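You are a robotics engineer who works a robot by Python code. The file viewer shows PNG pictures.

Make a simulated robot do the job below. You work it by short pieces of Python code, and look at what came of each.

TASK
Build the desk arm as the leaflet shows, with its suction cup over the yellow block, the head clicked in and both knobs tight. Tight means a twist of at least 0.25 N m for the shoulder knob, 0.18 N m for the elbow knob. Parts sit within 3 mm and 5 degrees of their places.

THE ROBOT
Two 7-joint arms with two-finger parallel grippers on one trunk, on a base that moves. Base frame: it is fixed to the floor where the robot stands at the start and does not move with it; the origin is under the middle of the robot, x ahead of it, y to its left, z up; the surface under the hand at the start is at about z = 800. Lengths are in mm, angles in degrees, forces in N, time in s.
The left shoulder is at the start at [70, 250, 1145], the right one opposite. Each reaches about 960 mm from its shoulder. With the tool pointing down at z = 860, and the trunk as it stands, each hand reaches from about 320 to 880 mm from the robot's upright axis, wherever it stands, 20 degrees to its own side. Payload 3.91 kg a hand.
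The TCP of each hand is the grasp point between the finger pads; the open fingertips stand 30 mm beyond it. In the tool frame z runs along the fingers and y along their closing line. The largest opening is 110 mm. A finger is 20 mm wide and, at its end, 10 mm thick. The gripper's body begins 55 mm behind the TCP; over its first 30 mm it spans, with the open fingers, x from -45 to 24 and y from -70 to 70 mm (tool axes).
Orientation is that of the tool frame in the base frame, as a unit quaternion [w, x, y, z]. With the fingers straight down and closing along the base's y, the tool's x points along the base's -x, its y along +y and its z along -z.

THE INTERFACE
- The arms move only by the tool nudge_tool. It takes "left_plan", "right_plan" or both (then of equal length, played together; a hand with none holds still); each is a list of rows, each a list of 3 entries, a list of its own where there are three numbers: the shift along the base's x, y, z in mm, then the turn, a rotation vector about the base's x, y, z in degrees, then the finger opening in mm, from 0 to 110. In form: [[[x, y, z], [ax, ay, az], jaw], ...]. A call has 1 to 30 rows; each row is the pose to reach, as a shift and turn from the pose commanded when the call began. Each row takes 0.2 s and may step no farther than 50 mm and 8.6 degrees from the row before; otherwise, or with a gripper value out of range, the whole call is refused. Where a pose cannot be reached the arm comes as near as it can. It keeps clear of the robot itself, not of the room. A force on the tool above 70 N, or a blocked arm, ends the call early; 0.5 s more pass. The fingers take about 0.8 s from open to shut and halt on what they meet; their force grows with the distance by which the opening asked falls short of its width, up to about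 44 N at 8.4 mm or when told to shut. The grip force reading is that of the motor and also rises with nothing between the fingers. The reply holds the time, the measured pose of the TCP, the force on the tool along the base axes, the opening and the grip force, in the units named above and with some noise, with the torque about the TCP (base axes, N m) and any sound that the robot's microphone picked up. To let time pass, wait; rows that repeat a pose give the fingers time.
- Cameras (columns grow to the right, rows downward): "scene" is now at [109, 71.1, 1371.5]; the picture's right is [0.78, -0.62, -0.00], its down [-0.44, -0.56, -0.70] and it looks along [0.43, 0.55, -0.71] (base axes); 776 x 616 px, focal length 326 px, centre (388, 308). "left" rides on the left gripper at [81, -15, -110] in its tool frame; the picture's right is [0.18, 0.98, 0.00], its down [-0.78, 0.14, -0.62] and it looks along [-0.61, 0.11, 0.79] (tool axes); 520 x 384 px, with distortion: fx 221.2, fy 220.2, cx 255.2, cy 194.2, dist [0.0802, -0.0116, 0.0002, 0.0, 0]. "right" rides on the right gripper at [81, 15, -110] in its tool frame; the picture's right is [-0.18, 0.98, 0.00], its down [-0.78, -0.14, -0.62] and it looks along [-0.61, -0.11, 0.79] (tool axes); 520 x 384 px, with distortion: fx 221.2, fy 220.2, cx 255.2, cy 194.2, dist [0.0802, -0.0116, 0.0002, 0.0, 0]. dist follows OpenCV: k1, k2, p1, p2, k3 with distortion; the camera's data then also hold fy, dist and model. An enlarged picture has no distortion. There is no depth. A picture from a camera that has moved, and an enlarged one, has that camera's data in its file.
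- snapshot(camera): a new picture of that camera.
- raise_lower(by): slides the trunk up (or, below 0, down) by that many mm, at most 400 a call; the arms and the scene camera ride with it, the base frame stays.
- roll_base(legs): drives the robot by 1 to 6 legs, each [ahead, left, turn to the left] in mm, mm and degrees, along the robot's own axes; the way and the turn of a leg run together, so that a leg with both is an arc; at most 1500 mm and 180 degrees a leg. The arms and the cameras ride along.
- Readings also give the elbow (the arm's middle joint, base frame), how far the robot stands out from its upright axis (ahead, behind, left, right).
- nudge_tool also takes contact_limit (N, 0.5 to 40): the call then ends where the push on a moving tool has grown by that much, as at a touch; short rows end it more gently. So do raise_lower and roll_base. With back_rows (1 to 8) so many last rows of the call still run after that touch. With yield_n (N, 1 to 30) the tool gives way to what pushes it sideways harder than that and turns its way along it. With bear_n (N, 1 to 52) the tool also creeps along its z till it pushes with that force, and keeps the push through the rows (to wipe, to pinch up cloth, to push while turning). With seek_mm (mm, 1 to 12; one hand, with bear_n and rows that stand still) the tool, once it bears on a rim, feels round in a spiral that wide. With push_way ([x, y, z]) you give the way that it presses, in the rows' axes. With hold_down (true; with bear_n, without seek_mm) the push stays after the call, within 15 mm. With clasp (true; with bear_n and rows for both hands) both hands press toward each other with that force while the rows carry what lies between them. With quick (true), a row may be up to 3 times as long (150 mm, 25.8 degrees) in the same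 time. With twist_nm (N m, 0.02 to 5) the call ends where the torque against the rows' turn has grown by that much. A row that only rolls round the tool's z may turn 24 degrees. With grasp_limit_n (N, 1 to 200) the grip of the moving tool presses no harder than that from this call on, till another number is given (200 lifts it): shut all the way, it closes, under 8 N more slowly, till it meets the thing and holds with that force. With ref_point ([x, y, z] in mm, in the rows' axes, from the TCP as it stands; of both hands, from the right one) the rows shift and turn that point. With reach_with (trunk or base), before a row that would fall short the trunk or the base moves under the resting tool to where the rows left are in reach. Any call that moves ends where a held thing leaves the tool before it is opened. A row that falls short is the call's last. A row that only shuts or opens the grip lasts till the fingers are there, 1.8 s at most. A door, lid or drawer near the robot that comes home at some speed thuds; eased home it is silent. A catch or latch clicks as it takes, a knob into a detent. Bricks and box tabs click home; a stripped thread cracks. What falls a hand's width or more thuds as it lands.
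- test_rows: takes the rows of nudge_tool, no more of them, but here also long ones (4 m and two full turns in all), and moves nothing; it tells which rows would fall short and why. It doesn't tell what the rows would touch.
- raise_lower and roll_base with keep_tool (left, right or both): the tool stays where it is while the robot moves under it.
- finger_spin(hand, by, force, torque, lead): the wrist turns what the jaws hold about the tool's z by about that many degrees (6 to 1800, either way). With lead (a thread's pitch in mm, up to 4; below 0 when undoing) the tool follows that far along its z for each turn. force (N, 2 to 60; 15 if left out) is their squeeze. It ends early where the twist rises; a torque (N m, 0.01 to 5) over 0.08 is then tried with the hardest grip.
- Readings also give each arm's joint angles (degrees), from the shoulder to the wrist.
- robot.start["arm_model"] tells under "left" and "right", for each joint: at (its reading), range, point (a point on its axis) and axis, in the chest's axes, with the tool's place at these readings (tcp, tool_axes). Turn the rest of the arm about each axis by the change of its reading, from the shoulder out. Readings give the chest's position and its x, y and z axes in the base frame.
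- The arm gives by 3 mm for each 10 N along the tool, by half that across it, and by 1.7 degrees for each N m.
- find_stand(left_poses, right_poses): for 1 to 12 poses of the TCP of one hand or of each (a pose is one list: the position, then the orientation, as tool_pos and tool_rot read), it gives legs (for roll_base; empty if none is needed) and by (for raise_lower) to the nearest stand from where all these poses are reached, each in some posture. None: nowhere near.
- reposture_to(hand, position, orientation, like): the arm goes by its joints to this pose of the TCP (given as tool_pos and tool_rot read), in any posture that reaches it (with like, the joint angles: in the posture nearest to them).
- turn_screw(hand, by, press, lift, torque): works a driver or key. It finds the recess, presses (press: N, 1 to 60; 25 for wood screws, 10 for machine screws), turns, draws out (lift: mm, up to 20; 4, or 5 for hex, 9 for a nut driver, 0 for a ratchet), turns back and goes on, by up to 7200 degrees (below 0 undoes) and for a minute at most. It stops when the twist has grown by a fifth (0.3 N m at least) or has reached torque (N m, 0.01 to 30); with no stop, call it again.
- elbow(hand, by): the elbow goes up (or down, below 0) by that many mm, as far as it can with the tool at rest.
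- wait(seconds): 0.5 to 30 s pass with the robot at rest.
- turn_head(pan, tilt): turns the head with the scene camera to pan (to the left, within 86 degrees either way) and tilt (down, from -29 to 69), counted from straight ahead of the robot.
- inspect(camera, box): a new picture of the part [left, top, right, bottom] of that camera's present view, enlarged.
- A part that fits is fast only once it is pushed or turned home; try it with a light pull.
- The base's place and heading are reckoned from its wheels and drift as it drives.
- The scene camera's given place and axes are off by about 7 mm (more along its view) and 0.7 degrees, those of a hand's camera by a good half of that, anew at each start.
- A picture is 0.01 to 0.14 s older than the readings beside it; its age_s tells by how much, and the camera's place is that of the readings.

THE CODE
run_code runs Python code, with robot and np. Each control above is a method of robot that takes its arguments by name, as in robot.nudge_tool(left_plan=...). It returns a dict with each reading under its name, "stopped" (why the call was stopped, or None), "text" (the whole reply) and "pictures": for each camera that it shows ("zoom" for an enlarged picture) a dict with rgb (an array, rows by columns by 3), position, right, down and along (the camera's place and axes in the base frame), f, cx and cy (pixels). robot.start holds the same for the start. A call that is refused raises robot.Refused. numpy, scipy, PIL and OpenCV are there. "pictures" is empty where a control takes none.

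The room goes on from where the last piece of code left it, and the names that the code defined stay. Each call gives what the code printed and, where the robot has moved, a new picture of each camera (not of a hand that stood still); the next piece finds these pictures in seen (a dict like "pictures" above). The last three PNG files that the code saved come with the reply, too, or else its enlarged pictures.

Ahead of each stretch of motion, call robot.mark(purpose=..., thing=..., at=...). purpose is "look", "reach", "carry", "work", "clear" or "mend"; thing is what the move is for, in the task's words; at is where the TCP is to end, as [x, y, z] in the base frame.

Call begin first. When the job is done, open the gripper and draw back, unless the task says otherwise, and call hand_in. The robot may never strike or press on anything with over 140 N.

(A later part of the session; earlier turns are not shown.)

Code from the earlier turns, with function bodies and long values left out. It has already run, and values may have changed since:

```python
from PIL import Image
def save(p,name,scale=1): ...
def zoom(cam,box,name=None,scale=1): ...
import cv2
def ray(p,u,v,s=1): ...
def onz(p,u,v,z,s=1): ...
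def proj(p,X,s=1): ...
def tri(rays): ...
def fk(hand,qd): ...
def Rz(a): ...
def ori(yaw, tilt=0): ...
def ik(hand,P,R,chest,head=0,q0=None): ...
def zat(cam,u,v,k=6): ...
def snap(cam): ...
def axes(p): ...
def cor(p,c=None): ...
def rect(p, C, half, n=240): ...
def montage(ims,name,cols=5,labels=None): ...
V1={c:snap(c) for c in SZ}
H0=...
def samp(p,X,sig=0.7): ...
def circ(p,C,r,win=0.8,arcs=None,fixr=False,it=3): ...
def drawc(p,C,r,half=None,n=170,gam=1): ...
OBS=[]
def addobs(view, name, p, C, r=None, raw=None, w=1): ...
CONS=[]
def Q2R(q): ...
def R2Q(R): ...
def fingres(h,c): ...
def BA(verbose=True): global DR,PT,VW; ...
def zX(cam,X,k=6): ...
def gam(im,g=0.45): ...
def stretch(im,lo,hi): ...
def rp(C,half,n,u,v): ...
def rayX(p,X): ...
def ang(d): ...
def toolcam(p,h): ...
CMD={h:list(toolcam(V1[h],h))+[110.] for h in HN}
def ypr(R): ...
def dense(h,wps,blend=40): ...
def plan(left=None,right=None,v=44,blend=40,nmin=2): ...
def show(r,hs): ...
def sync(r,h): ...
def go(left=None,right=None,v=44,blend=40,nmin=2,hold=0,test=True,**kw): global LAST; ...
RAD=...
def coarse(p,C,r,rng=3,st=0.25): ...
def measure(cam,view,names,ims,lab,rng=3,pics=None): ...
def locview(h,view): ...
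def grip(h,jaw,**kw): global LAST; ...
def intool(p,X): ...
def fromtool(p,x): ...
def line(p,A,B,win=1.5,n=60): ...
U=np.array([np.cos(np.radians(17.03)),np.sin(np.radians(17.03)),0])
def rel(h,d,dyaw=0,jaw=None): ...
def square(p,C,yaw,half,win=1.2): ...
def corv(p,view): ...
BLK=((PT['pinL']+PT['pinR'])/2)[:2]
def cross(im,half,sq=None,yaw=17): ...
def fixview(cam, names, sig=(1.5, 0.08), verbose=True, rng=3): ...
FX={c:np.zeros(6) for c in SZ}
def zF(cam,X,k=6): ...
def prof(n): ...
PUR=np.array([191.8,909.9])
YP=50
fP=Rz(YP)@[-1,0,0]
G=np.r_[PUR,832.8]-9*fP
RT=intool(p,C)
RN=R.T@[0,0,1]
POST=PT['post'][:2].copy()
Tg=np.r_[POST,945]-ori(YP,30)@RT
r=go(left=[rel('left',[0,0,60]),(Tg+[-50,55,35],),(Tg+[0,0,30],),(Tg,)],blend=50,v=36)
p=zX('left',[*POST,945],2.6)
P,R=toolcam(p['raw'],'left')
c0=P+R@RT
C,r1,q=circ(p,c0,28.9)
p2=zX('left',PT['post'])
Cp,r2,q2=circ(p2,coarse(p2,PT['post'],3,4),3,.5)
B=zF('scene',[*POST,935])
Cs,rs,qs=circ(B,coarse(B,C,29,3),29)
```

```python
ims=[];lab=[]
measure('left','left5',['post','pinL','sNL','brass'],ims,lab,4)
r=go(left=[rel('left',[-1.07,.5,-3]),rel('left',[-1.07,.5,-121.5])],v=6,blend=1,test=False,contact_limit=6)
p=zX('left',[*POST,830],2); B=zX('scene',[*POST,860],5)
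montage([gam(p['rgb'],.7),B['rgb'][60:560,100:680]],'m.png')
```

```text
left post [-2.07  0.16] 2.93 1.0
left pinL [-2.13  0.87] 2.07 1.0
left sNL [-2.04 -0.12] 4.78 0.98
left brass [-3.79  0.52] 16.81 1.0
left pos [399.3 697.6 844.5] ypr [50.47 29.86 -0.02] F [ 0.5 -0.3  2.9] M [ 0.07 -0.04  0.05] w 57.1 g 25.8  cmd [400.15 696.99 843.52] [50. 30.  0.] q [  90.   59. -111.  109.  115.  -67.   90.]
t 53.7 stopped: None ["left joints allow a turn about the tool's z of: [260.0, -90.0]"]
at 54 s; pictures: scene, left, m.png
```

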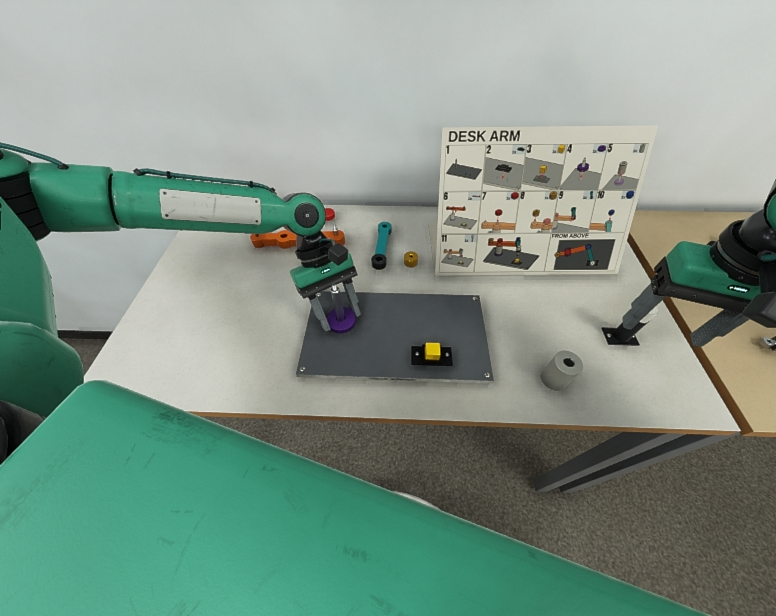

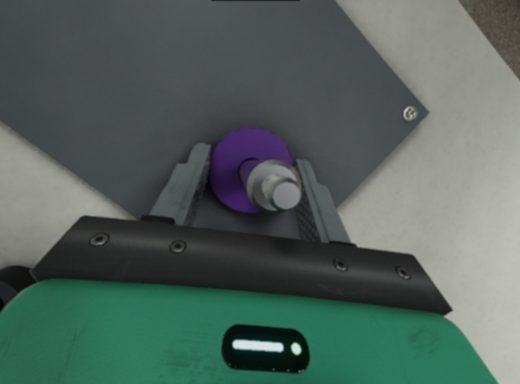

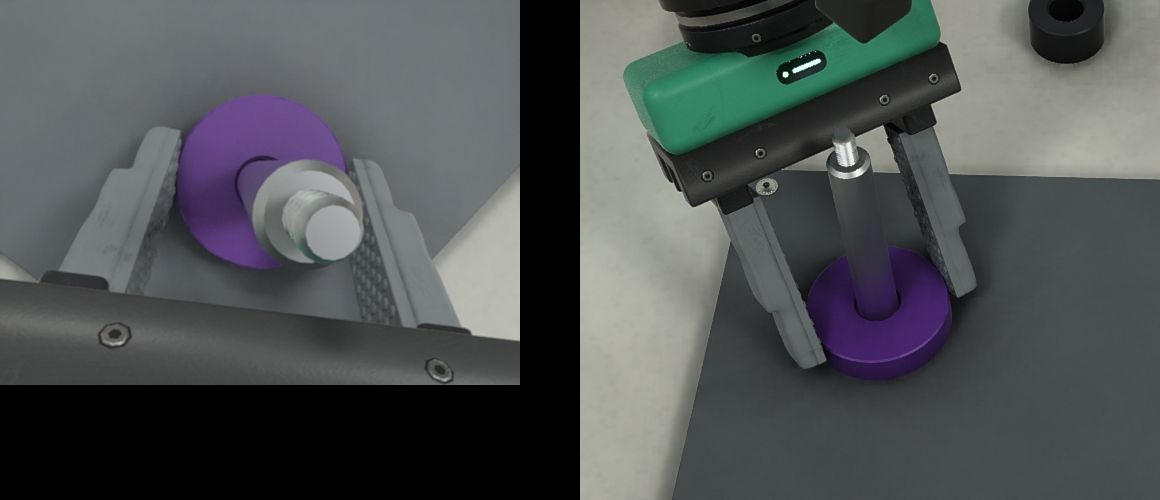

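```python
ims=[];lab=[]
measure('left','left6',['post','sNL'],ims,lab,3)
BA(['post','orhole','stud','orpin','sleeve','teal','ring','red'])
POST=PT['post'][:2].copy(); BLK=((PT['pinL']+PT['pinR'])/2)[:2]
P,R=locview('left','left6'); print(P,ypr(R)); CMD['left'][0]=P
yo=ang(PT['stud']-PT['orpin']); do=Rz(yo)@[1,0,0]; GO=np.r_[PT['orhole'][:2],835]+55*do; print(yo,GO)
robot.mark(purpose='clear',thing='purple ring (step 4)',at=(P-90*CMD['left'][1][:,2]).tolist())
r=grip('left',72)
SL=PT['sleeve'][:2].copy()
robot.mark(purpose='reach',thing='grey sleeve (step 5), orange upper link (step 6)',at=[*SL,871])
back=CMD['left'][0]-100*CMD['left'][1][:,2]
r=go(left=[(back,),([520,830,965],ori(-5,14),62),(GO+[0,0,75],ori(yo),54)],right=[([*SL,950],ori(0),72),([*SL,871],)],blend=50)
p=zX('right',PT['sleeve'],3); C,r1,q=circ(p,coarse(p,PT['sleeve'],9.5,4),9.5); P,R=toolcam(p['raw'],'right'); print(C,r1,q,P,ypr(R),C-P)
montage([drawc(p,C,r1,half=30,n=300)]+ims,'m.png')
```

```text
left post [-1.67 -0.97] 2.94 0.89
left sNL [-1.24 -0.97] 4.81 1.0
scene [-1.6  -2.14  6.19 -0.69 -0.98 -0.65] +- [0.82 0.8  0.83 0.07 0.07 0.07]
left [ 1.59 -0.42  4.4  -0.18  0.14  0.08] +- [0.33 0.36 0.6  0.08 0.07 0.07]
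right [-1.7   0.67 -7.48 -0.06  0.13 -0.21] +- [0.39 0.44 0.68 0.1  0.08 0.08]
drift [2.36 3.03 0.18] rms 0.117 worst [('scene1', 'stud', 0.38), ('right1', 'blue', 0.35), ('scene1', 'red', 0.24)]
orhole [577.84 925.88 823.96] +- [0.66 0.58 0.78] r [21.36 21.83 21.76 21.49 21.92]
orpin [555.19 987.67 840.26] +- [1.02 0.85 1.3 ] r [3.   4.14]
post [393.96 688.55 928.44] +- [0.39 0.36 0.65] r [2.98 3.04 3.02 3.04 2.98 2.96 2.94 2.97]
red [701.77 866.6  822.2 ] +- [0.83 0.64 0.93] r [16.73 16.69 16.64]
ring [581.94 676.61 819.44] +- [0.52 0.42 0.75] r [17.96 17.81 17.88 17.51 17.82]
sleeve [409.75 272.21 866.25] +- [0.54 0.53 0.7 ] r [9.27 9.4  9.43 9.56]
stud [622.53 804.25 854.05] +- [0.8  0.61 1.02] r [2.26 2.71 2.83]
teal [699.03 703.86 818.68] +- [0.74 0.58 0.85] r [17.9 18. ]
[399.68 696.31 844.06] [50.13 29.93 -0.06]
-69.84097894997126 [596.79 874.25 835.  ]
left pos [398.8 696.2 842.5] ypr [50.56 29.97  0.32] F [ 0.1 -0.5 -0.4] M [ 0.05 -0.01  0.02] w 71.7 g 0.1  cmd [399.68 696.31 844.06] [50. 30.  0.] q [  90.   59. -111.  109.  115.  -67.   90.]
t 54.3 stopped: None ["left joints allow a turn about the tool's z of: [260.0, -90.0]"]
left pos [596.9 874.9 906.8] ypr [-69.8   -0.23  -0.12] F [ 0.1 -0.5 -0.6] M [-0.03  0.01  0.01] w 54.0 g 0.1  cmd [596.79 874.25 910.  ] [-69.84   0.     0.  ] q [  95.   54. -104.   79.   95.  -80.  -46.]
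right pos [409.4 272.3 869.8] ypr [-0.11  0.11  0.23] F [-0.5  0.8 -0.2] M [ 0.07 -0.01 -0.04] w 72.1 g 0.1  cmd [409.75 272.21 871.  ] [0. 0. 0.] q [  83.   46.  -95.  121. -100.   83. -104.]
t 59.0 stopped: None ["left joints allow a turn about the tool's z of: [120.0, -220.0]", "right joints allow a turn about the tool's z of: [280.0, -60.0]"]
[410.49 271.04 866.25] 9.263684170765268 0.6583333333333333 [410.33 270.47 869.23] [0.21 0.17 0.14] [ 0.15  0.56 -2.98]
at 59 s; pictures: scene, right, left, m.png
```

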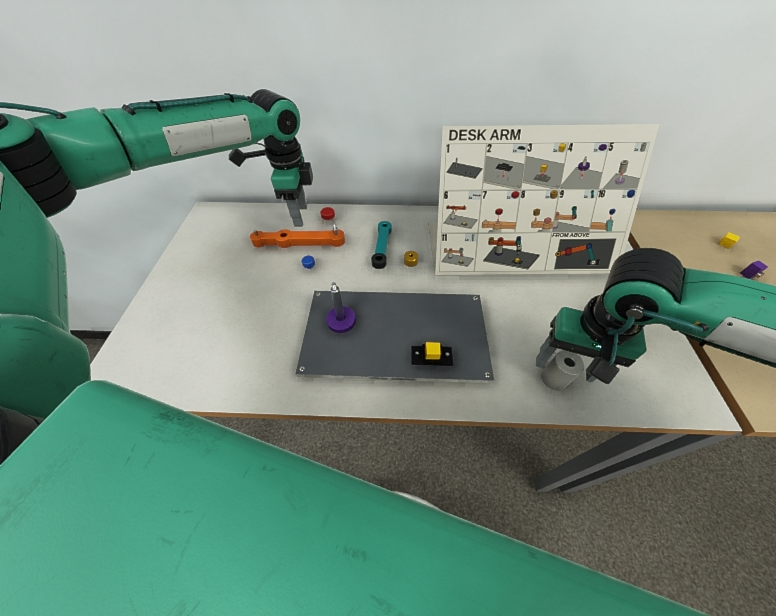

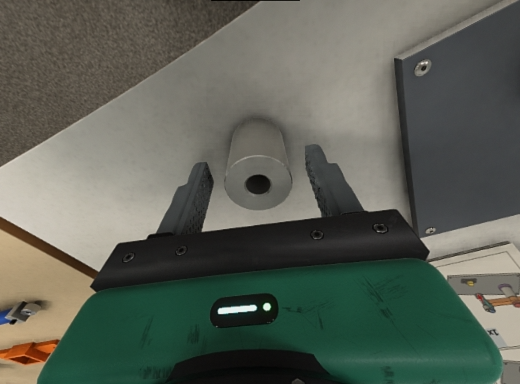

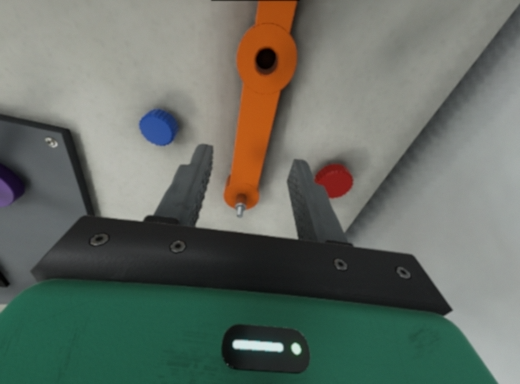

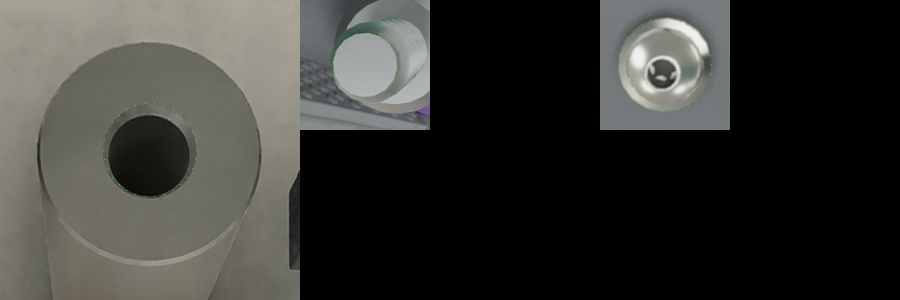

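```python
ims=[];lab=[]
measure('right','right3',['sNR','sFR'],ims,lab,3)
r=grip('right',0,grasp_limit_n=30)
P,R=fixview('right',['sNR','sFR'])
p=zF('right',PT['sleeve']-[0,0,15],3); C,r1,q=circ(p,coarse(p,PT['sleeve'],9.45,3),9.45,.5); print(C,r1,q); C,r1,q=circ(p,C,22,.6); print(C,r1,q)
a0=ang(p['position']-C); print('foot',circ(p,np.r_[C[:2],801],23,1,arcs=[(a0-60,a0+60)],fixr=True))
ST=R.T@(C-P); print(ST); CMD['right'][0]=P
Tg=np.r_[POST,936+66]-R@ST
robot.mark(purpose='carry',thing='grey sleeve (step 5)',at=(Tg-[0,0,112]).tolist())
r=go(right=[rel('right',[0,0,70]),(Tg+[5,-140,35],),(Tg+[0,0,30],),(Tg,)],blend=50,v=40)
print(cands('right'))
fixview('scene',['pinL','sNL','sNR','sFL'])
B=zF('scene',[*POST,960],5)
Image.fromarray(B['rgb']).save('m.png')
```

```text
right sNR [ 1.32 -2.38] 4.75 1.0
right sFR [-0.71 -3.2 ] 4.74 0.99
right pos [409.3 272.4 869.8] ypr [-0.11  0.11  0.23] F [-0.5  0.3 -0.5] M [ 0.    0.04 -0.01] w 45.5 g 26.8  cmd [409.75 272.21 871.  ] [0. 0. 0.] q [  83.   46.  -95.  121. -100.   83. -104.]
t 60.6 stopped: None ["right joints allow a turn about the tool's z of: [280.0, -60.0]"]
   right sNR [ 1.33 -2.37] 4.75 1.0
   right sFR [-0.69 -3.17] 4.74 0.98
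fix right 2 [ 0.73 -0.41 -2.76 -0.01  0.04 -0.01] max res 0.01
   tool [408.42 271.69 871.15] [0.26 0.1  0.18] read [410.24 270.52 869.2 ]
[410.07 271.35 866.25] 9.408727436017287 0.7083333333333334
[409.82 271.43 866.25] 22.268792773328567 0.9
foot (array([409.82, 271.55, 801.  ]), 23, 0.8833333333333333)
[-1.4  -0.29  4.9 ]
right pos [ 392.1  688.1 1006.4] ypr [-0.11  0.    0.23] F [ 0.7 -0.4 -2.2] M [ 0.    0.02 -0.02] w 45.5 g 26.7  cmd [ 392.56  688.82 1006.9 ] [0. 0. 0.] q [ 96. -15. -88.  77. -85.  92. -88.]
t 65.0 stopped: None ["right joints allow a turn about the tool's z of: [260.0, -80.0]"]
Traceback (most recent call last):
  File "code38", line 12, in <module>
    print(cands('right'))
          ^^^^^
NameError: name 'cands' is not defined
at 65 s; pictures: scene, right, 385_zoom.png, 388_zoom.png, 390_zoom.png
```

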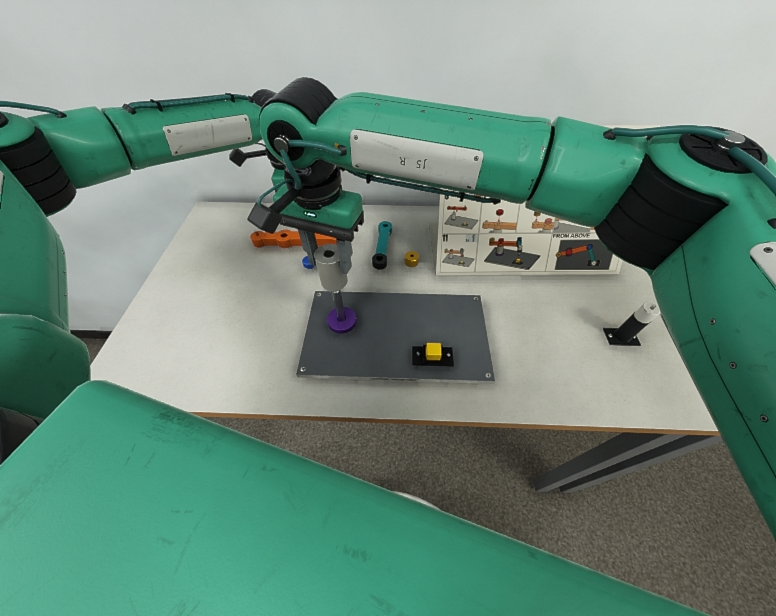

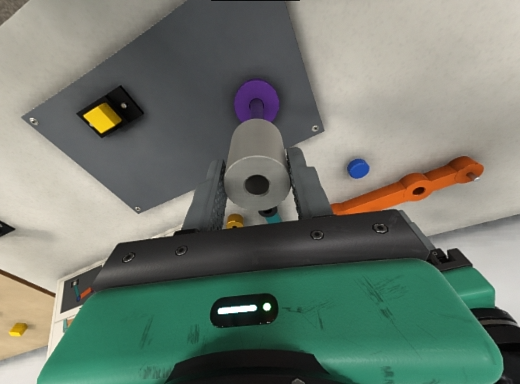

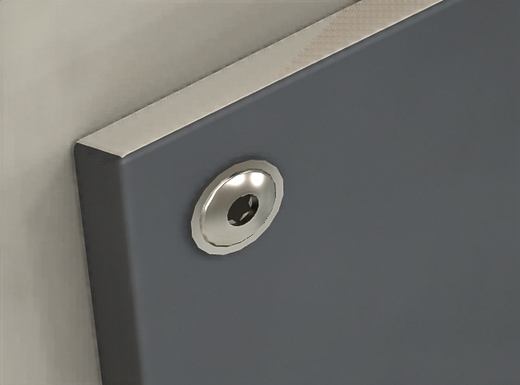

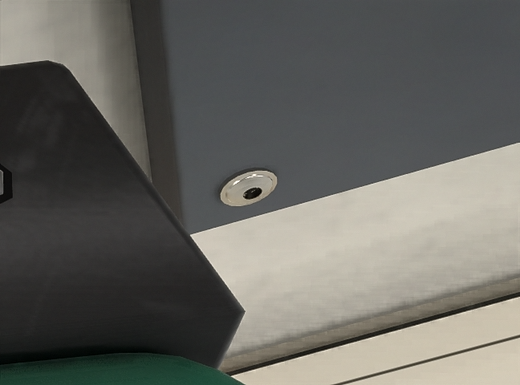

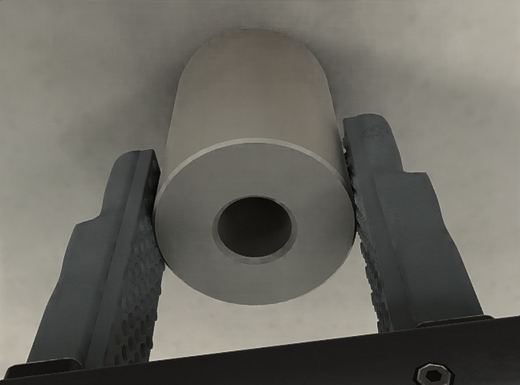

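```python
ims=[];lab=[]
measure('right','right4',['sNR','sFR','sFL','pinL','orhole'],ims,lab,4)
measure('left','left7',['sFL','orhole','blue'],ims,lab,4)
measure('scene','scene7',['sNR','sFR','sFL','sNL','pinL','pinR','ring','teal','brass'],ims,lab,3)
BA(['post'])
POST=PT['post'][:2].copy(); BLK=((PT['pinL']+PT['pinR'])/2)[:2]
FX['right']=VW['right4'];FX['scene']=VW['scene7']
P,R=locview('right','right4'); print(P,ypr(R)); c0=P+R@ST; print(c0)
ims=[];rs=[]
for cam,k in(('right',3),('scene',5)):
    p=zF(cam,c0-[0,0,25],k); C,r1,q=circ(p,coarse(p,c0,22.25,3),22.25,.6); a0=ang(p['position']-C)
    ft=circ(p,C-[0,0,65.25],23,1,arcs=[(a0-70,a0+70)],fixr=True); print(cam,C,r1,q,ft,'off',ft[0][:2]-POST); ims.append(drawc(p,C,r1,n=300)); rs.append(rayX(p,C))
print(tri(rs))
montage(ims,'m.png')
```

```text
right sNR [ 0.48 -1.2 ] 4.83 0.97
right sFR [ 0.95 -0.84] 4.81 0.93
right sFL [ 0.94 -0.18] 4.79 1.0
right pinL [ 0.65 -0.75] 2.02 1.0
right orhole [ 0.92 -0.08] 21.85 0.86
left sFL [ 0.42 -1.26] 4.82 1.0
left orhole [ 0.97 -0.72] 21.78 0.93
left blue [-0.08 -1.72] 13.08 0.57
scene sNR [0.24 0.06] 4.81 0.98
scene sFR [0.06 0.11] 4.81 0.9
scene sFL [0.32 0.16] 4.73 0.83
scene sNL [0.24 0.13] 4.82 0.98
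scene pinL [0.3  0.02] 2.08 0.89
scene pinR [0.21 0.09] 2.05 0.99
scene ring [-0.09  0.06] 17.89 0.88
scene teal [0.13 0.06] 17.93 0.83
scene brass [-0.42 -0.07] 16.85 0.81
scene [-1.42 -1.8   5.89 -0.65 -0.97 -0.66] +- [0.75 0.72 0.79 0.06 0.07 0.06]
left [ 1.44 -0.43  4.29 -0.19  0.16  0.08] +- [0.31 0.34 0.57 0.08 0.06 0.07]
right [-1.86  0.44 -7.91 -0.12  0.17 -0.19] +- [0.35 0.39 0.62 0.08 0.07 0.07]
drift [2.45 2.84 0.16] rms 0.12 worst [('right1', 'blue', 0.5), ('left7', 'blue', 0.41), ('scene1', 'stud', 0.36)]
post [394.19 688.38 928.48] +- [0.34 0.32 0.59] r [2.98 3.04 3.02 3.04 2.98 2.96 2.94 2.97]
[ 392.78  687.79 1006.19] [ 0.18 -0.01  0.14]
[ 394.18  687.52 1001.29]
right [ 394.16  687.51 1001.29] 22.39398613130424 0.8666666666666667 (array([394.14, 687.63, 936.04]), 23, 1.0) off [-0.05 -0.75]
scene [ 394.09  687.52 1001.29] 22.40198683705557 0.8833333333333333 (array([394.12, 687.69, 936.04]), 23, 0.8571428571428571) off [-0.07 -0.68]
(array([ 394.12,  687.51, 1001.3 ]), [0.028039351449771873, 0.028039351449695795])
at 65 s; pictures: m.png
```

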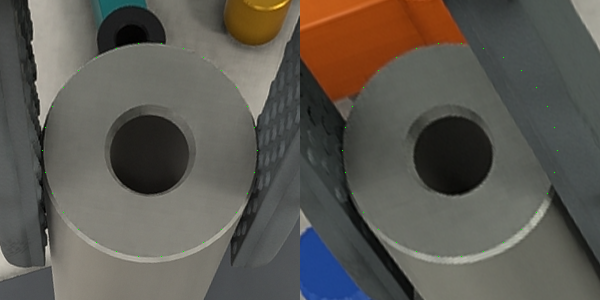

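```python
CMD['right'][0]=P
r=go(right=[rel('right',[.05,.7,-4]),rel('right',[.05,.7,-112.5])],v=6,blend=1,test=False,contact_limit=8)
P,R=fixview('right',['sFL','pinL']); print(P+R@ST)
B=zF('scene',[*POST,870],5)
Image.fromarray(B['rgb'][60:560,100:680]).save('m.png')
```

```text
right pos [393.4 689.  895.4] ypr [-0.11  0.11  0.23] F [-0.3  0.6 -2.7] M [0.   0.   0.01] w 45.5 g 26.6  cmd [393.92 687.97 895.72] [0.24 0.02 0.17] q [ 88. -15. -96.  77. -91.  84. -88.]
t 70.9 stopped: stopped in row 23 (right hand): the force on the tool changed by as much as was asked; the commanded pose now lies on the row's line, as far along as the tool got ["right joints allow a turn about the tool's z of: [260.0, -80.0]", "stopped in row 23 (right hand): the force on the tool changed by as much as was asked; the commanded pose now lies on the row's line, as far along as the tool got"]
   right sFL [ 0.49 -0.85] 4.77 0.97
   right pinL [0.79 0.46] 2.0 1.0
fix right 2 [ 0.32 -0.32 -1.53  0.01  0.   -0.01] max res 0.01
   tool [392.79 688.5  896.72] [0.25 0.03 0.17] read [393.92 687.97 895.72]
[394.19 688.23 891.82]
at 71 s; pictures: scene, right, m.png
```

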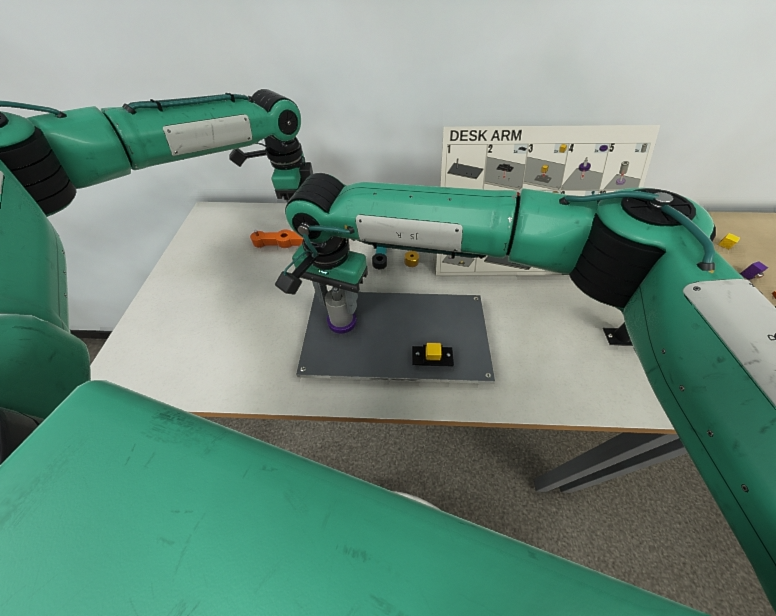

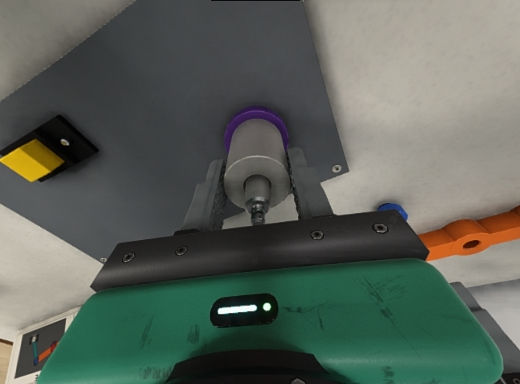

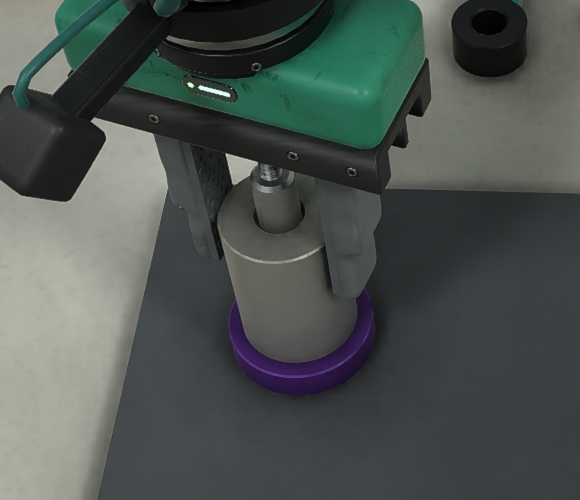

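```python
CMD['right'][0]=P
RAD.update(stud=2.2,orend=19.7,studsh=5); H0['orend']=824; PT['orend']=np.r_[PT['stud'][:2],PT['orhole'][2]]
ims=[];lab=[]
measure('left','left7',['stud','orend'],ims,lab,3)
P,R=locview('left','left7'); print(P,ypr(R)); CMD['left'][0]=P
robot.mark(purpose='clear',thing='grey sleeve (step 5)',at=[*POST,1000])
r=grip('right',62)
GO=np.r_[PT['orhole'][:2],835]+55*do
robot.mark(purpose='reach',thing='orange upper link (step 6)',at=GO.tolist())
HD=PT['head'][:2].copy()
r=go(right=[rel('right',[0,0,125]),([500,300,1020],),([*HD,1000],ori(0),56)],left=[(GO,ori(yo),50)],blend=45)
measure('left','left8',['orhole','stud','orend','blue'],ims,lab,3)
measure('scene','scene8',['sNR','sFR','sFL','sNL','post','orhole','stud','orend','red','blue'],ims,lab,2)
measure('right','right5',['head','stL'],ims,lab,4)
montage(ims,'m.png',9,lab)
```

```text
left stud [-2.49  2.92] 2.12 0.75
left orend [ 0.04 -0.52] 19.73 0.92
[597.36 874.6  907.6 ] [-70.01  -0.18  -0.24]
right pos [391.  688.8 895. ] ypr [-0.11  0.11  0.11] F [-0.3 -0.2  1.1] M [ 0.    0.   -0.02] w 61.7 g 0.2  cmd [392.79 688.5  896.72] [0.24 0.02 0.17] q [ 88. -15. -96.  77. -91.  84. -88.]
t 71.7 stopped: None ["right joints allow a turn about the tool's z of: [260.0, -80.0]"]
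left pos [596.7 874.6 836.5] ypr [-69.64  -0.04  -0.25] F [ 0.6 -0.1 -0.3] M [-0.02 -0.01  0.03] w 50.7 g 0.1  cmd [597.17 874.25 835.  ] [-69.84   0.     0.  ] q [  88.   52. -104.   76.   93.  -74.  -46.]
right pos [549.1 150.1 998.3] ypr [-0.34  0.23 -0.  ] F [ 1.  -0.1 -1. ] M [ 0.03  0.   -0.01] w 55.4 g 0.1  cmd [ 548.64  150.34 1000.  ] [0. 0. 0.] q [  93.   50.  -87.   96.  -88.   94. -133.]
t 76.8 stopped: None ["left joints allow a turn about the tool's z of: [120.0, -220.0]", "right joints allow a turn about the tool's z of: [300.0, -30.0]"]
left orhole [0.01 0.9 ] 21.77 0.98
left stud [ 1.73 -1.36] 2.09 0.74
left orend [-2.08  2.61] 19.61 0.65
left blue [-0.43  0.38] 12.93 0.66
scene sNR [0.24 0.02] 4.82 0.99
scene sFR [0.17 0.07] 4.79 0.89
scene sFL [0.15 0.06] 4.79 0.84
scene sNL [0.22 0.08] 4.8 0.98
scene post [0.26 0.09] 2.98 0.92
scene orhole [-0.14 -0.01] 21.83 0.72
scene stud [-2.5  -1.21] 1.87 0.79
scene orend [-0.56 -0.51] 19.73 0.86
scene red [-0.01 -0.1 ] 16.87 0.78
scene blue [ 0.18 -0.02] 12.84 0.75
right head [0.96 0.27] 12.95 0.99
right stL [1.26 0.3 ] 3.62 1.0
at 77 s; pictures: scene, right, left, m.png
```

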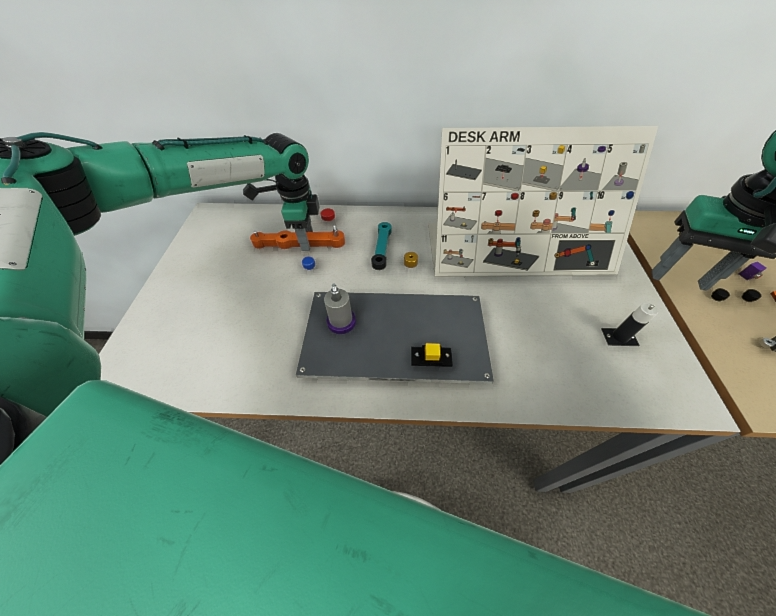

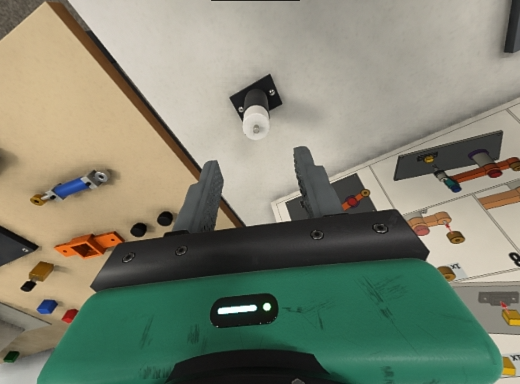

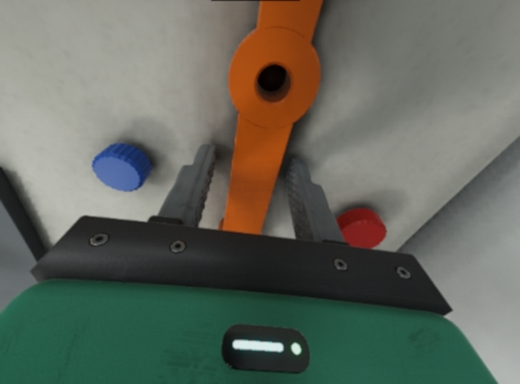

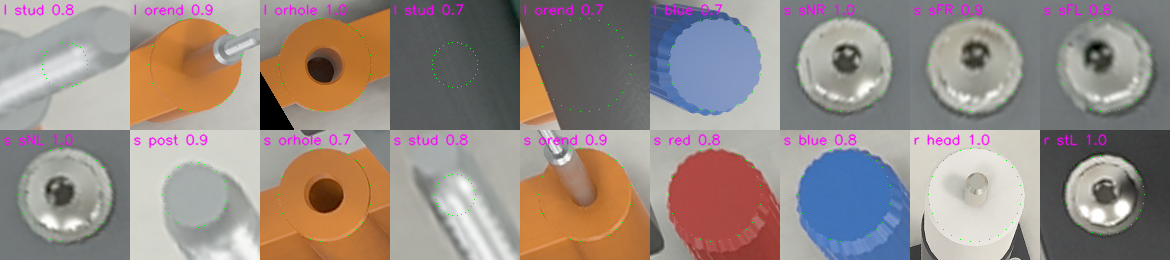

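```python
OBS[:]=[o for o in OBS if not((o['name']=='stud' and o['view'] in('left7','left8','scene8')) or (o['name']=='orend' and o['view']=='left8'))]
CONS.append(lambda P:(P['orend'][2]-P['orhole'][2])/0.1)
BA(['post','orhole','orend','stud','ring','teal','red','blue','brass','head','pinL','pinR'])
POST=PT['post'][:2].copy(); BLK=((PT['pinL']+PT['pinR'])/2)[:2]
L1=np.linalg.norm((PT['orend']-PT['orhole'])[:2]); L2=np.linalg.norm((PT['ring']-PT['teal'])[:2]); print('L',L1,L2,np.linalg.norm(BLK-POST))
def solve(L1,L2):
    d=np.linalg.norm(BLK-POST); a1=ang(BLK-POST)+np.degrees(np.arccos((L1**2+d*d-L2**2)/(2*L1*d))); E=POST+(Rz(a1)@[L1,0,0])[:2]; return a1,E,ang(BLK-E)
print(solve(L1,L2),solve(130,120))
src=np.array([(279,403),(786,588),(176,623),(661,816)],np.float32); dst=np.array([PT[k][:2] for k in('sFL','sFR','sNL','sNR')],np.float32)
Hm=cv2.getPerspectiveTransform(src,dst); q=cv2.perspectiveTransform(np.array([[(322,520),(525,547),(535,715),(222,507)]],np.float32),Hm)[0]
print('leaflet',q,ang(q[1]-q[0]),ang(q[2]-q[1]),np.linalg.norm(q[1]-q[0]),np.linalg.norm(q[2]-q[1]))
P,R=locview('left','left8'); print(P,ypr(R),R.T@(PT['orhole']-P),R.T@(PT['orend']-P))
FX['scene']=VW['scene8']
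a=zF('scene',PT['red']-[0,0,10]); b=zF('scene',PT['post']-[0,0,20]); c=zF('scene',PT['blue']-[0,0,10])
montage([cv2.resize(x['rgb'][218:398,298:478],None,fx=2.5,fy=2.5,interpolation=cv2.INTER_CUBIC) for x in(a,b,c)],'m.png')
```

```text
scene [-1.31 -1.87  5.9  -0.66 -0.98 -0.68] +- [0.7  0.69 0.75 0.06 0.06 0.05]
left [ 1.4  -0.38  4.3  -0.18  0.18  0.06] +- [0.3  0.34 0.56 0.07 0.06 0.06]
right [-1.84  0.48 -7.88 -0.1   0.17 -0.23] +- [0.34 0.38 0.61 0.08 0.07 0.06]
drift [2.69 2.98 0.16] rms 0.121 worst [('right1', 'blue', 0.54), ('scene1', 'stud', 0.36), ('left7', 'blue', 0.35)]
blue [523.01 830.99 822.04] +- [0.41 0.39 0.62] r [12.91 13.03 12.95 12.81 13.02 12.95 12.84]
brass [613.18 607.06 821.26] +- [0.38 0.32 0.62] r [16.39 16.85 16.91 16.49 16.8  16.92 16.88]
head [548.86 150.43 895.63] +- [0.58 0.5  0.68] r [13.02 13.   12.96 12.93]
orend [622.82 804.17 823.49] +- [0.42 0.39 0.62] r [19.73 19.75]
orhole [578.34 926.21 823.55] +- [0.43 0.41 0.62] r [21.38 21.85 21.79 21.51 21.95 21.88 21.82 21.88 21.85]
pinL [367.   521.31 824.15] +- [0.34 0.32 0.58] r [2.03 2.04 2.03 2.04 2.06 2.08 2.02 2.08]
pinR [383.41 467.74 824.17] +- [0.36 0.33 0.58] r [1.99 2.03 2.13 2.03 2.06 2.05]
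post [394.26 688.42 928.36] +- [0.31 0.3  0.57] r [2.98 3.04 3.02 3.04 2.98 2.96 2.94 2.98 2.98]
red [702.34 866.82 822.03] +- [0.62 0.49 0.78] r [16.75 16.7  16.66 16.88]
ring [582.43 676.6  819.23] +- [0.36 0.32 0.62] r [17.98 17.82 17.9  17.53 17.84 17.91]
stud [622.99 804.36 853.91] +- [0.68 0.51 0.93] r [2.26 2.72 2.84]
teal [699.59 703.89 818.61] +- [0.55 0.43 0.71] r [17.91 18.01 17.95]
L 129.88496353026076 120.30429935381325 194.8343852140318
(np.float64(-58.495022879371476), array([462.14, 577.68]), -136.270626847911) (np.float64(-58.62130103592035), array([461.95, 577.43]), -136.29519356183013)
leaflet [[395.21 688.51]
 [463.09 578.14]
 [375.31 494.45]
 [360.16 745.1 ]] -58.409908294677734 -136.36764526367188 129.57365 121.280014
[596.78 873.89 836.34] [-69.96  -0.16  -0.31] [55.5   0.67 12.63] [-74.39   0.65  13.05]
at 77 s; pictures: m.png
```

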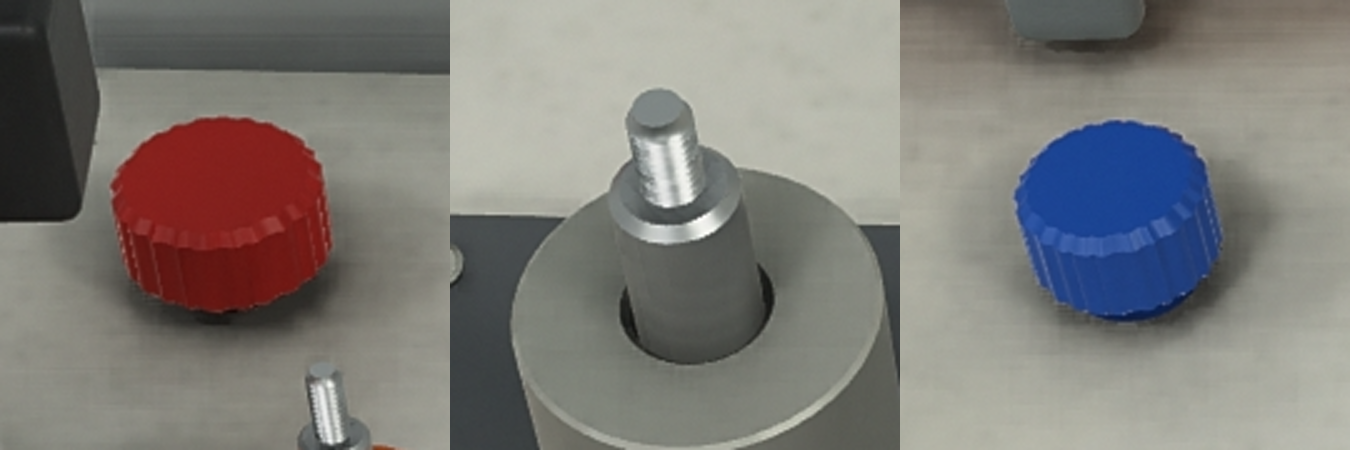

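```python
A1=-58.55
r=grip('left',0,grasp_limit_n=35)
P,R=fixview('left',['blue'],sig=(1,.05))
p=zF('left',PT['orhole'],3); C,r1,q=circ(p,coarse(p,PT['orhole'],21.85,2),21.85,.5); OT=R.T@(C-P); print(C,r1,q,OT)
p=zF('left',PT['orhole']+60*do,2.2); no=np.array([-do[1],do[0],0])
e=[line(p,C+28*do+s*no*13,C+95*do+s*no*13,2) for s in(1,-1)]; print(e)
CMD['left'][:2]=P,R
yl=np.mean([x[1] for x in e]); assert abs(yl+70)<1.2
Rt=Rz(A1-yl)@R; Tg=np.r_[POST,958]-Rt@OT
robot.mark(purpose='carry',thing='orange upper link (step 6)',at=(Tg-[0,0,43]).tolist())
r=go(left=[rel('left',[0,0,80]),(Tg+[55,70,35],Rz(-3)@Rt),(Tg+[0,0,30],Rt),(Tg,)],blend=50,v=36)
B=zX('scene',[*POST,950],3); Image.fromarray(B['rgb'][100:500,100:776]).save('m.png')
```

```text
left pos [596.4 874.4 836.4] ypr [-69.64  -0.1   -0.35] F [-0.4 -0.3  0.6] M [ 0.04  0.   -0.02] w 29.7 g 33.5  cmd [597.17 874.25 835.  ] [-69.84   0.     0.  ] q [  88.   52. -104.   76.   93.  -74.  -46.]
t 77.8 stopped: None ["left joints allow a turn about the tool's z of: [120.0, -220.0]"]
   left blue [-0.38  0.21] 12.94 0.68
fix left 1 [ 0.25  0.29  0.17 -0.    0.   -0.  ] max res 0.0
   tool [596.69 874.06 836.54] [-69.96  -0.14  -0.41] read [596.3  874.22 836.49]
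[577.26 925.9  823.55] 21.908911140892382 0.95 [55.39 -0.4  12.85]
[(array([612.27, 873.23, 823.55]), np.float64(-69.94171350646762), 1.71, 0.9833333333333333), (array([584.55, 863.06, 823.55]), np.float64(-69.85471993411433), -1.81, 0.7666666666666667)]
left pos [424.1 642.2 970.5] ypr [-58.57   0.13  -0.47] F [ 0.3  0.5 -2. ] M [-0.03 -0.03 -0.01] w 29.5 g 33.1  cmd [423.51 641.42 970.99] [-58.61  -0.14  -0.41] q [ 103.   49. -102.  120.   96.  -84.   11.]
t 81.9 stopped: None ["left joints allow a turn about the tool's z of: [180.0, -160.0]"]
at 82 s; pictures: scene, left, m.png
```

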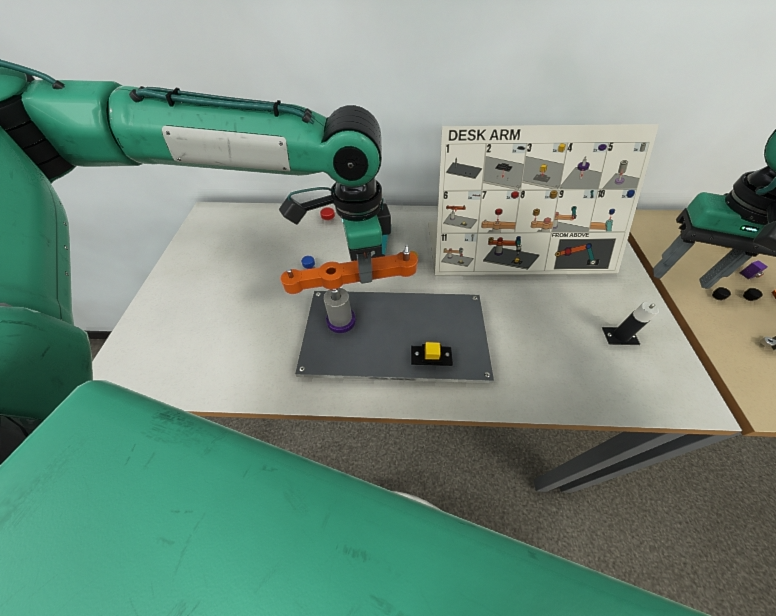

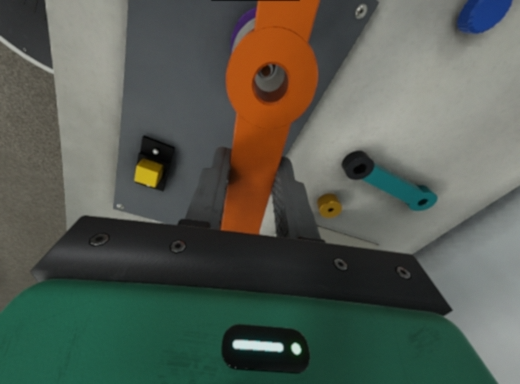

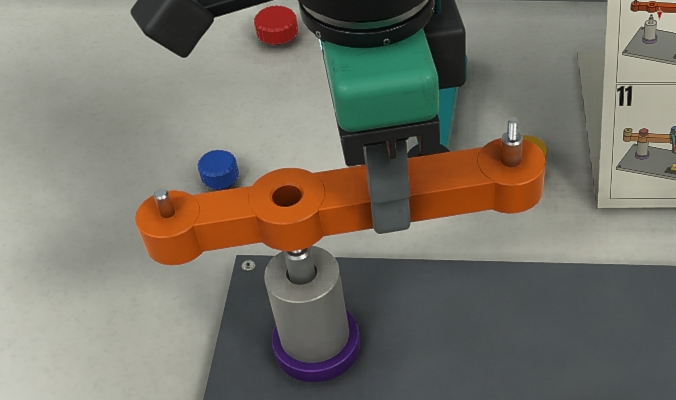

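```python
ims=[];lab=[]
measure('left','left9',['sFL','pinL','sNR','brass','ring','teal','post'],ims,lab,3)
measure('scene','scene9',['sNR','sFR','sFL','sNL','pinL','pinR'],ims,lab,2)
BA(['post','ring','teal','brass'])
POST=PT['post'][:2].copy(); BLK=((PT['pinL']+PT['pinR'])/2)[:2]
FX['left']=VW['left9'];FX['scene']=VW['scene9']
def two(c0,rad,cams=(('left',3),('scene',6)),rng=3):
    rs=[]
    for cam,k in cams:
        p=zF(cam,c0,k); C,r1,q=circ(p,coarse(p,c0,rad,rng),rad,.6); print('  ',cam,C,round(r1,2),round(q,2)); ims.append(drawc(p,C,r1,n=130)); lab.append(cam); rs.append(rayX(p,C))
    if len(rs)==1: return C
    X,e=tri(rs); print('  tri',X,np.round(e,2)); return X
P,R=locview('left','left9'); print(P,ypr(R),P+R@OT); CMD['left'][0]=P
hub=two(P+R@OT,21.85); end=two(hub+Rz(A1)@[130,0,0],19.75,(('scene',6),))
print('off',hub[:2]-POST,'ang',ang(end-hub),np.linalg.norm(end-hub), np.linalg.norm((PT['ring']-PT['teal'])[:2]))
montage(ims,'m.png',9,lab)
```

```text
left sFL [-1.66  0.72] 4.84 1.0
left pinL [-1.65  0.42] 2.13 1.0
left sNR [-1.64  0.8 ] 4.82 0.97
left brass [-1.24  0.55] 16.94 0.9
left ring [-1.2   0.72] 17.95 0.98
left teal [0.02 0.7 ] 18.0 0.8
left post [-2.    0.29] 2.96 0.88
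scene sNR [0.04 0.01] 4.81 0.91
scene sFR [0.03 0.09] 4.81 0.9
scene sFL [0.04 0.06] 4.83 0.92
scene sNL [0.08 0.11] 4.79 0.96
scene pinL [ 0.07 -0.02] 2.06 0.96
scene pinR [0.09 0.02] 2.04 0.94
scene [-1.67 -1.34  5.76 -0.62 -0.96 -0.69] +- [0.68 0.66 0.73 0.05 0.06 0.05]
left [ 1.71 -0.44  4.32 -0.21  0.12  0.05] +- [0.28 0.31 0.55 0.06 0.05 0.06]
right [-1.83  0.35 -8.08 -0.13  0.17 -0.22] +- [0.34 0.38 0.61 0.07 0.06 0.06]
drift [2.5  2.98 0.17] rms 0.116 worst [('right1', 'blue', 0.53), ('scene1', 'stud', 0.35), ('left7', 'blue', 0.32)]
brass [613.07 607.17 821.4 ] +- [0.37 0.32 0.61] r [16.39 16.85 16.91 16.49 16.79 16.92 16.88 16.97]
post [394.03 688.54 928.38] +- [0.3  0.29 0.56] r [2.98 3.04 3.02 3.04 2.98 2.96 2.94 2.98 2.98 2.96]
ring [582.32 676.73 819.36] +- [0.35 0.31 0.6 ] r [17.98 17.82 17.91 17.53 17.83 17.91 17.98]
teal [699.42 703.92 819.03] +- [0.49 0.39 0.66] r [17.91 18.01 17.95 17.97]
[424.7  641.75 970.77] [-58.84   0.04  -0.33] [395.63 688.91 957.96]
   left [395.77 689.01 957.96] 21.99 0.78
   scene [395.91 689.01 957.96] 21.91 0.84
  tri [395.79 688.99 958.05] [0.05 0.05]
   scene [462.94 577.64 958.05] 19.84 0.84
off [1.77 0.44] ang -58.906603740618365 130.02614554150554 120.21514366755243
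at 82 s; pictures: m.png
```

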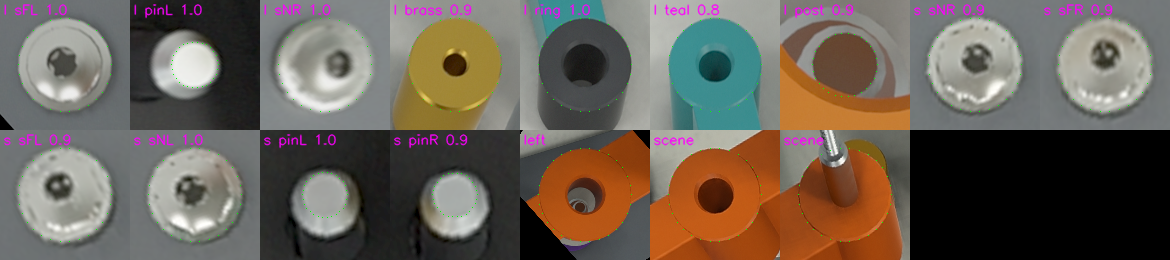

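```python
r=go(left=[rel('left',[-1.5,-.28,-3],.32),rel('left',[-1.5,-.28,-45],.32)],v=5,blend=1,test=False,contact_limit=7)
ims=[];lab=[]
P,R=fixview('left',['pinL','post','ring'],verbose=False); fixview('scene',['sNR','sFR','sNL','pinL','post'],verbose=False)
hub=two(P+R@OT,21.85); end=two(hub+Rz(A1)@[130,0,0],19.75,(('scene',6),))
print('off',hub[:2]-POST,'ang',ang(end-hub),'elbow-block',np.linalg.norm(end[:2]-BLK),solve(130,120.1))
B=zF('scene',[420,650,910],3); montage([B['rgb'][100:500,100:700]],'m.png')
```

```text
left pos [422.3 641.1 927.4] ypr [-58.15   0.19  -0.37] F [ 0.5 -0.5  4.1] M [ 0.15  0.09 -0.02] w 29.5 g 33.2  cmd [423.2  641.47 925.77] [-58.29  -0.14  -0.41] q [  99.   48. -105.  120.   91.  -80.   12.]
t 84.7 stopped: None ["left joints allow a turn about the tool's z of: [180.0, -160.0]"]
fix left 3 [ 0.11  0.11  1.03 -0.    0.02  0.04] max res 0.02
   tool [422.83 641.56 927.55] [-58.35   0.24  -0.29] read [422.23 641.99 928.29]
fix scene 5 [-0.17  0.27 -0.06  0.01  0.02 -0.01] max res 0.04
   left [393.48 688.59 914.93] 22.04 0.82
   scene [393.91 688.71 914.93] 21.9 0.91
  tri [393.49 688.56 915.35] [0.12 0.12]
   scene [460.79 577.61 915.35] 19.7 0.74
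off [-0.53  0.02] ang -58.759269360783215 elbow-block 119.33162545189192 (np.float64(-58.55826390990919), array([461.84, 577.63]), -136.2677468078717)
at 85 s; pictures: scene, left, m.png
```

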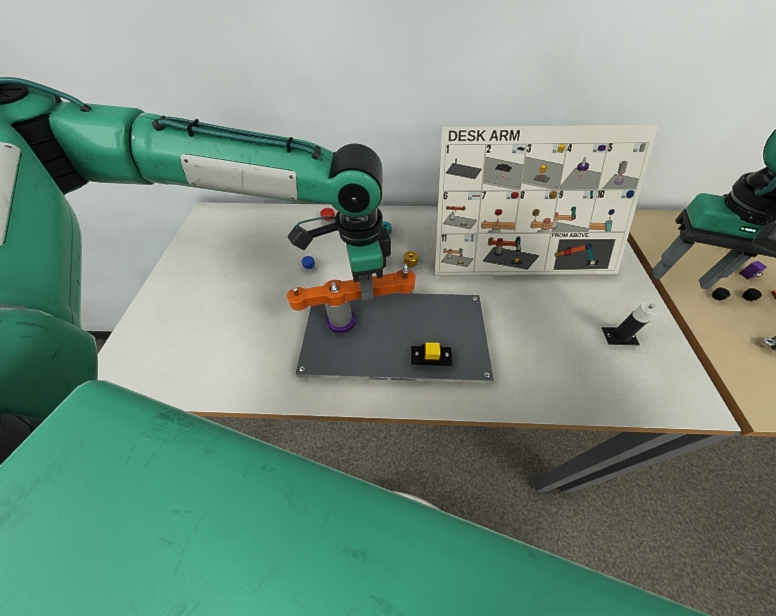

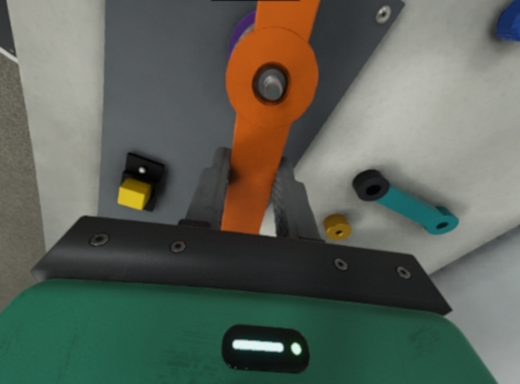

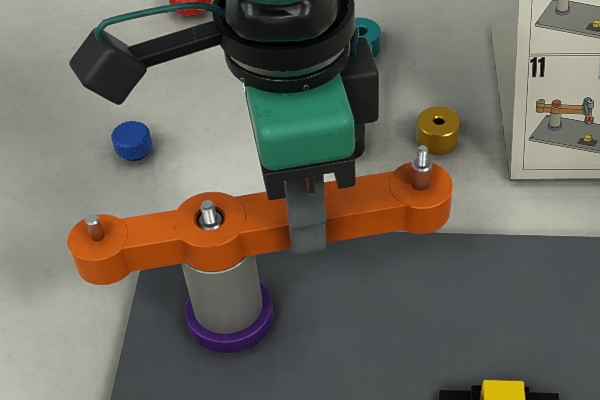

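```python
s=cor(V1['scene'])
for uv in((5,335),(105,338)): X=onz(s,*uv,0); print(X,X@U)
print('edge',onz(s,320,203.5,800.5)@U,'red',PT['red']@U)
l=cor(V1['left']); X=onz(l,450,92,0); print(X,X@U)
p=zF('left',PT['post']-[0,0,6]); b=zF('scene',PT['post']-[0,0,6])
montage([p['rgb'],cv2.resize(b['rgb'][258:358,338:438],None,fx=3.85,fy=3.85,interpolation=cv2.INTER_CUBIC)],'m.png')
```

```text
[ 260.12 2552.69    0.  ] 996.3235495398078
[ 408.9  2068.75    0.  ] 996.8527402528586
edge 988.2318147044995 red 925.340313776001
[ 467.71 1972.46    0.  ] 1024.8790819298595
at 85 s; pictures: m.png
```

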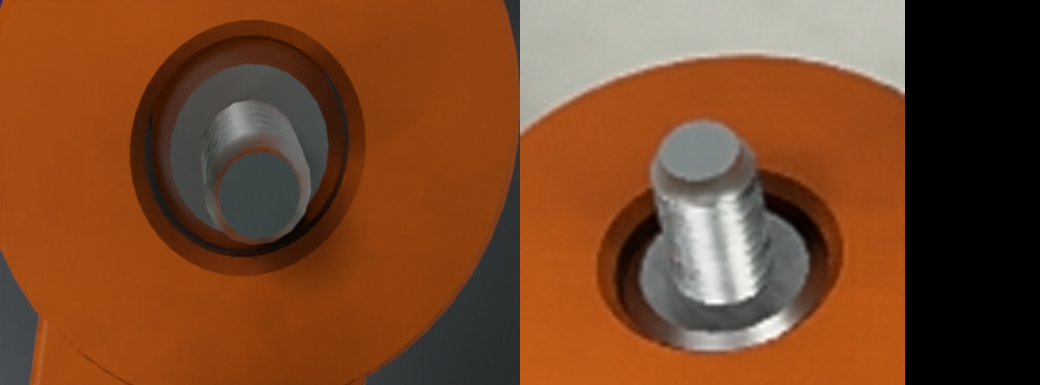

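```python
CMD['left'][0]=P-[0,0,1.2]
robot.mark(purpose='clear',thing='orange upper link (step 6)',at=[423,641,990])
r=grip('left',46)
RED=PT['red'].copy()
robot.mark(purpose='reach',thing='red shoulder knob (step 7)',at=[*RED[:2],837])
r=go(left=[rel('left',[0,0,80]),([*(RED[:2]-15*U[:2]),950],ori(-73),56),([*RED[:2],870],)],blend=40,v=40)
ims=[];lab=[]
P,R=toolcam(snap('left'),'left'); FX['left']=np.zeros(6); C=two(RED,16.8,(('left',4),),4); print(C-P)
fixview('scene',['sNR','sFR','sNL','pinL','post'],verbose=False)
hub=two(np.r_[POST,915.2],21.85,(('scene',6),)); end=two(hub+Rz(A1)@[130,0,0],19.75,(('scene',6),),5)
print('off',hub[:2]-POST,'ang',ang(end-hub),np.linalg.norm(end-hub))
B=zF('scene',[420,650,910],3); montage([B['rgb'][100:500,100:700],np.vstack(ims)],'m.png')
```

```text
left pos [422.5 640.9 927.7] ypr [-58.15   0.34  -0.32] F [0.5 0.7 0.2] M [ 0.   -0.01  0.  ] w 46.4 g 0.1  cmd [422.83 641.56 926.35] [-58.29  -0.14  -0.41] q [  99.   48. -105.  120.   92.  -80.   12.]
t 85.7 stopped: None ["left joints allow a turn about the tool's z of: [180.0, -160.0]"]
left pos [701.5 867.3 867.8] ypr [-72.91  -0.12   0.23] F [0.5 0.4 0. ] M [ 0.   -0.01  0.01] w 55.6 g 0.0  cmd [702.23 866.93 870.  ] [-73.   0.   0.] q [  88.   36. -103.   48.   98.  -79.  -62.]
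t 89.4 stopped: None ["left joints allow a turn about the tool's z of: [110.0, -230.0]"]
   left [701.44 867.95 822.26] 16.79 0.68
[  0.76  -0.5  -45.25]
fix scene 5 [-0.1   0.17 -0.04  0.    0.01 -0.01] max res 0.06
   scene [394.98 688.43 915.2 ] 21.71 0.6
   scene [457.83 576.32 915.2 ] 19.48 0.61
off [ 0.95 -0.12] ang -60.725202455786764 128.52753575238162
at 89 s; pictures: scene, left, m.png
```

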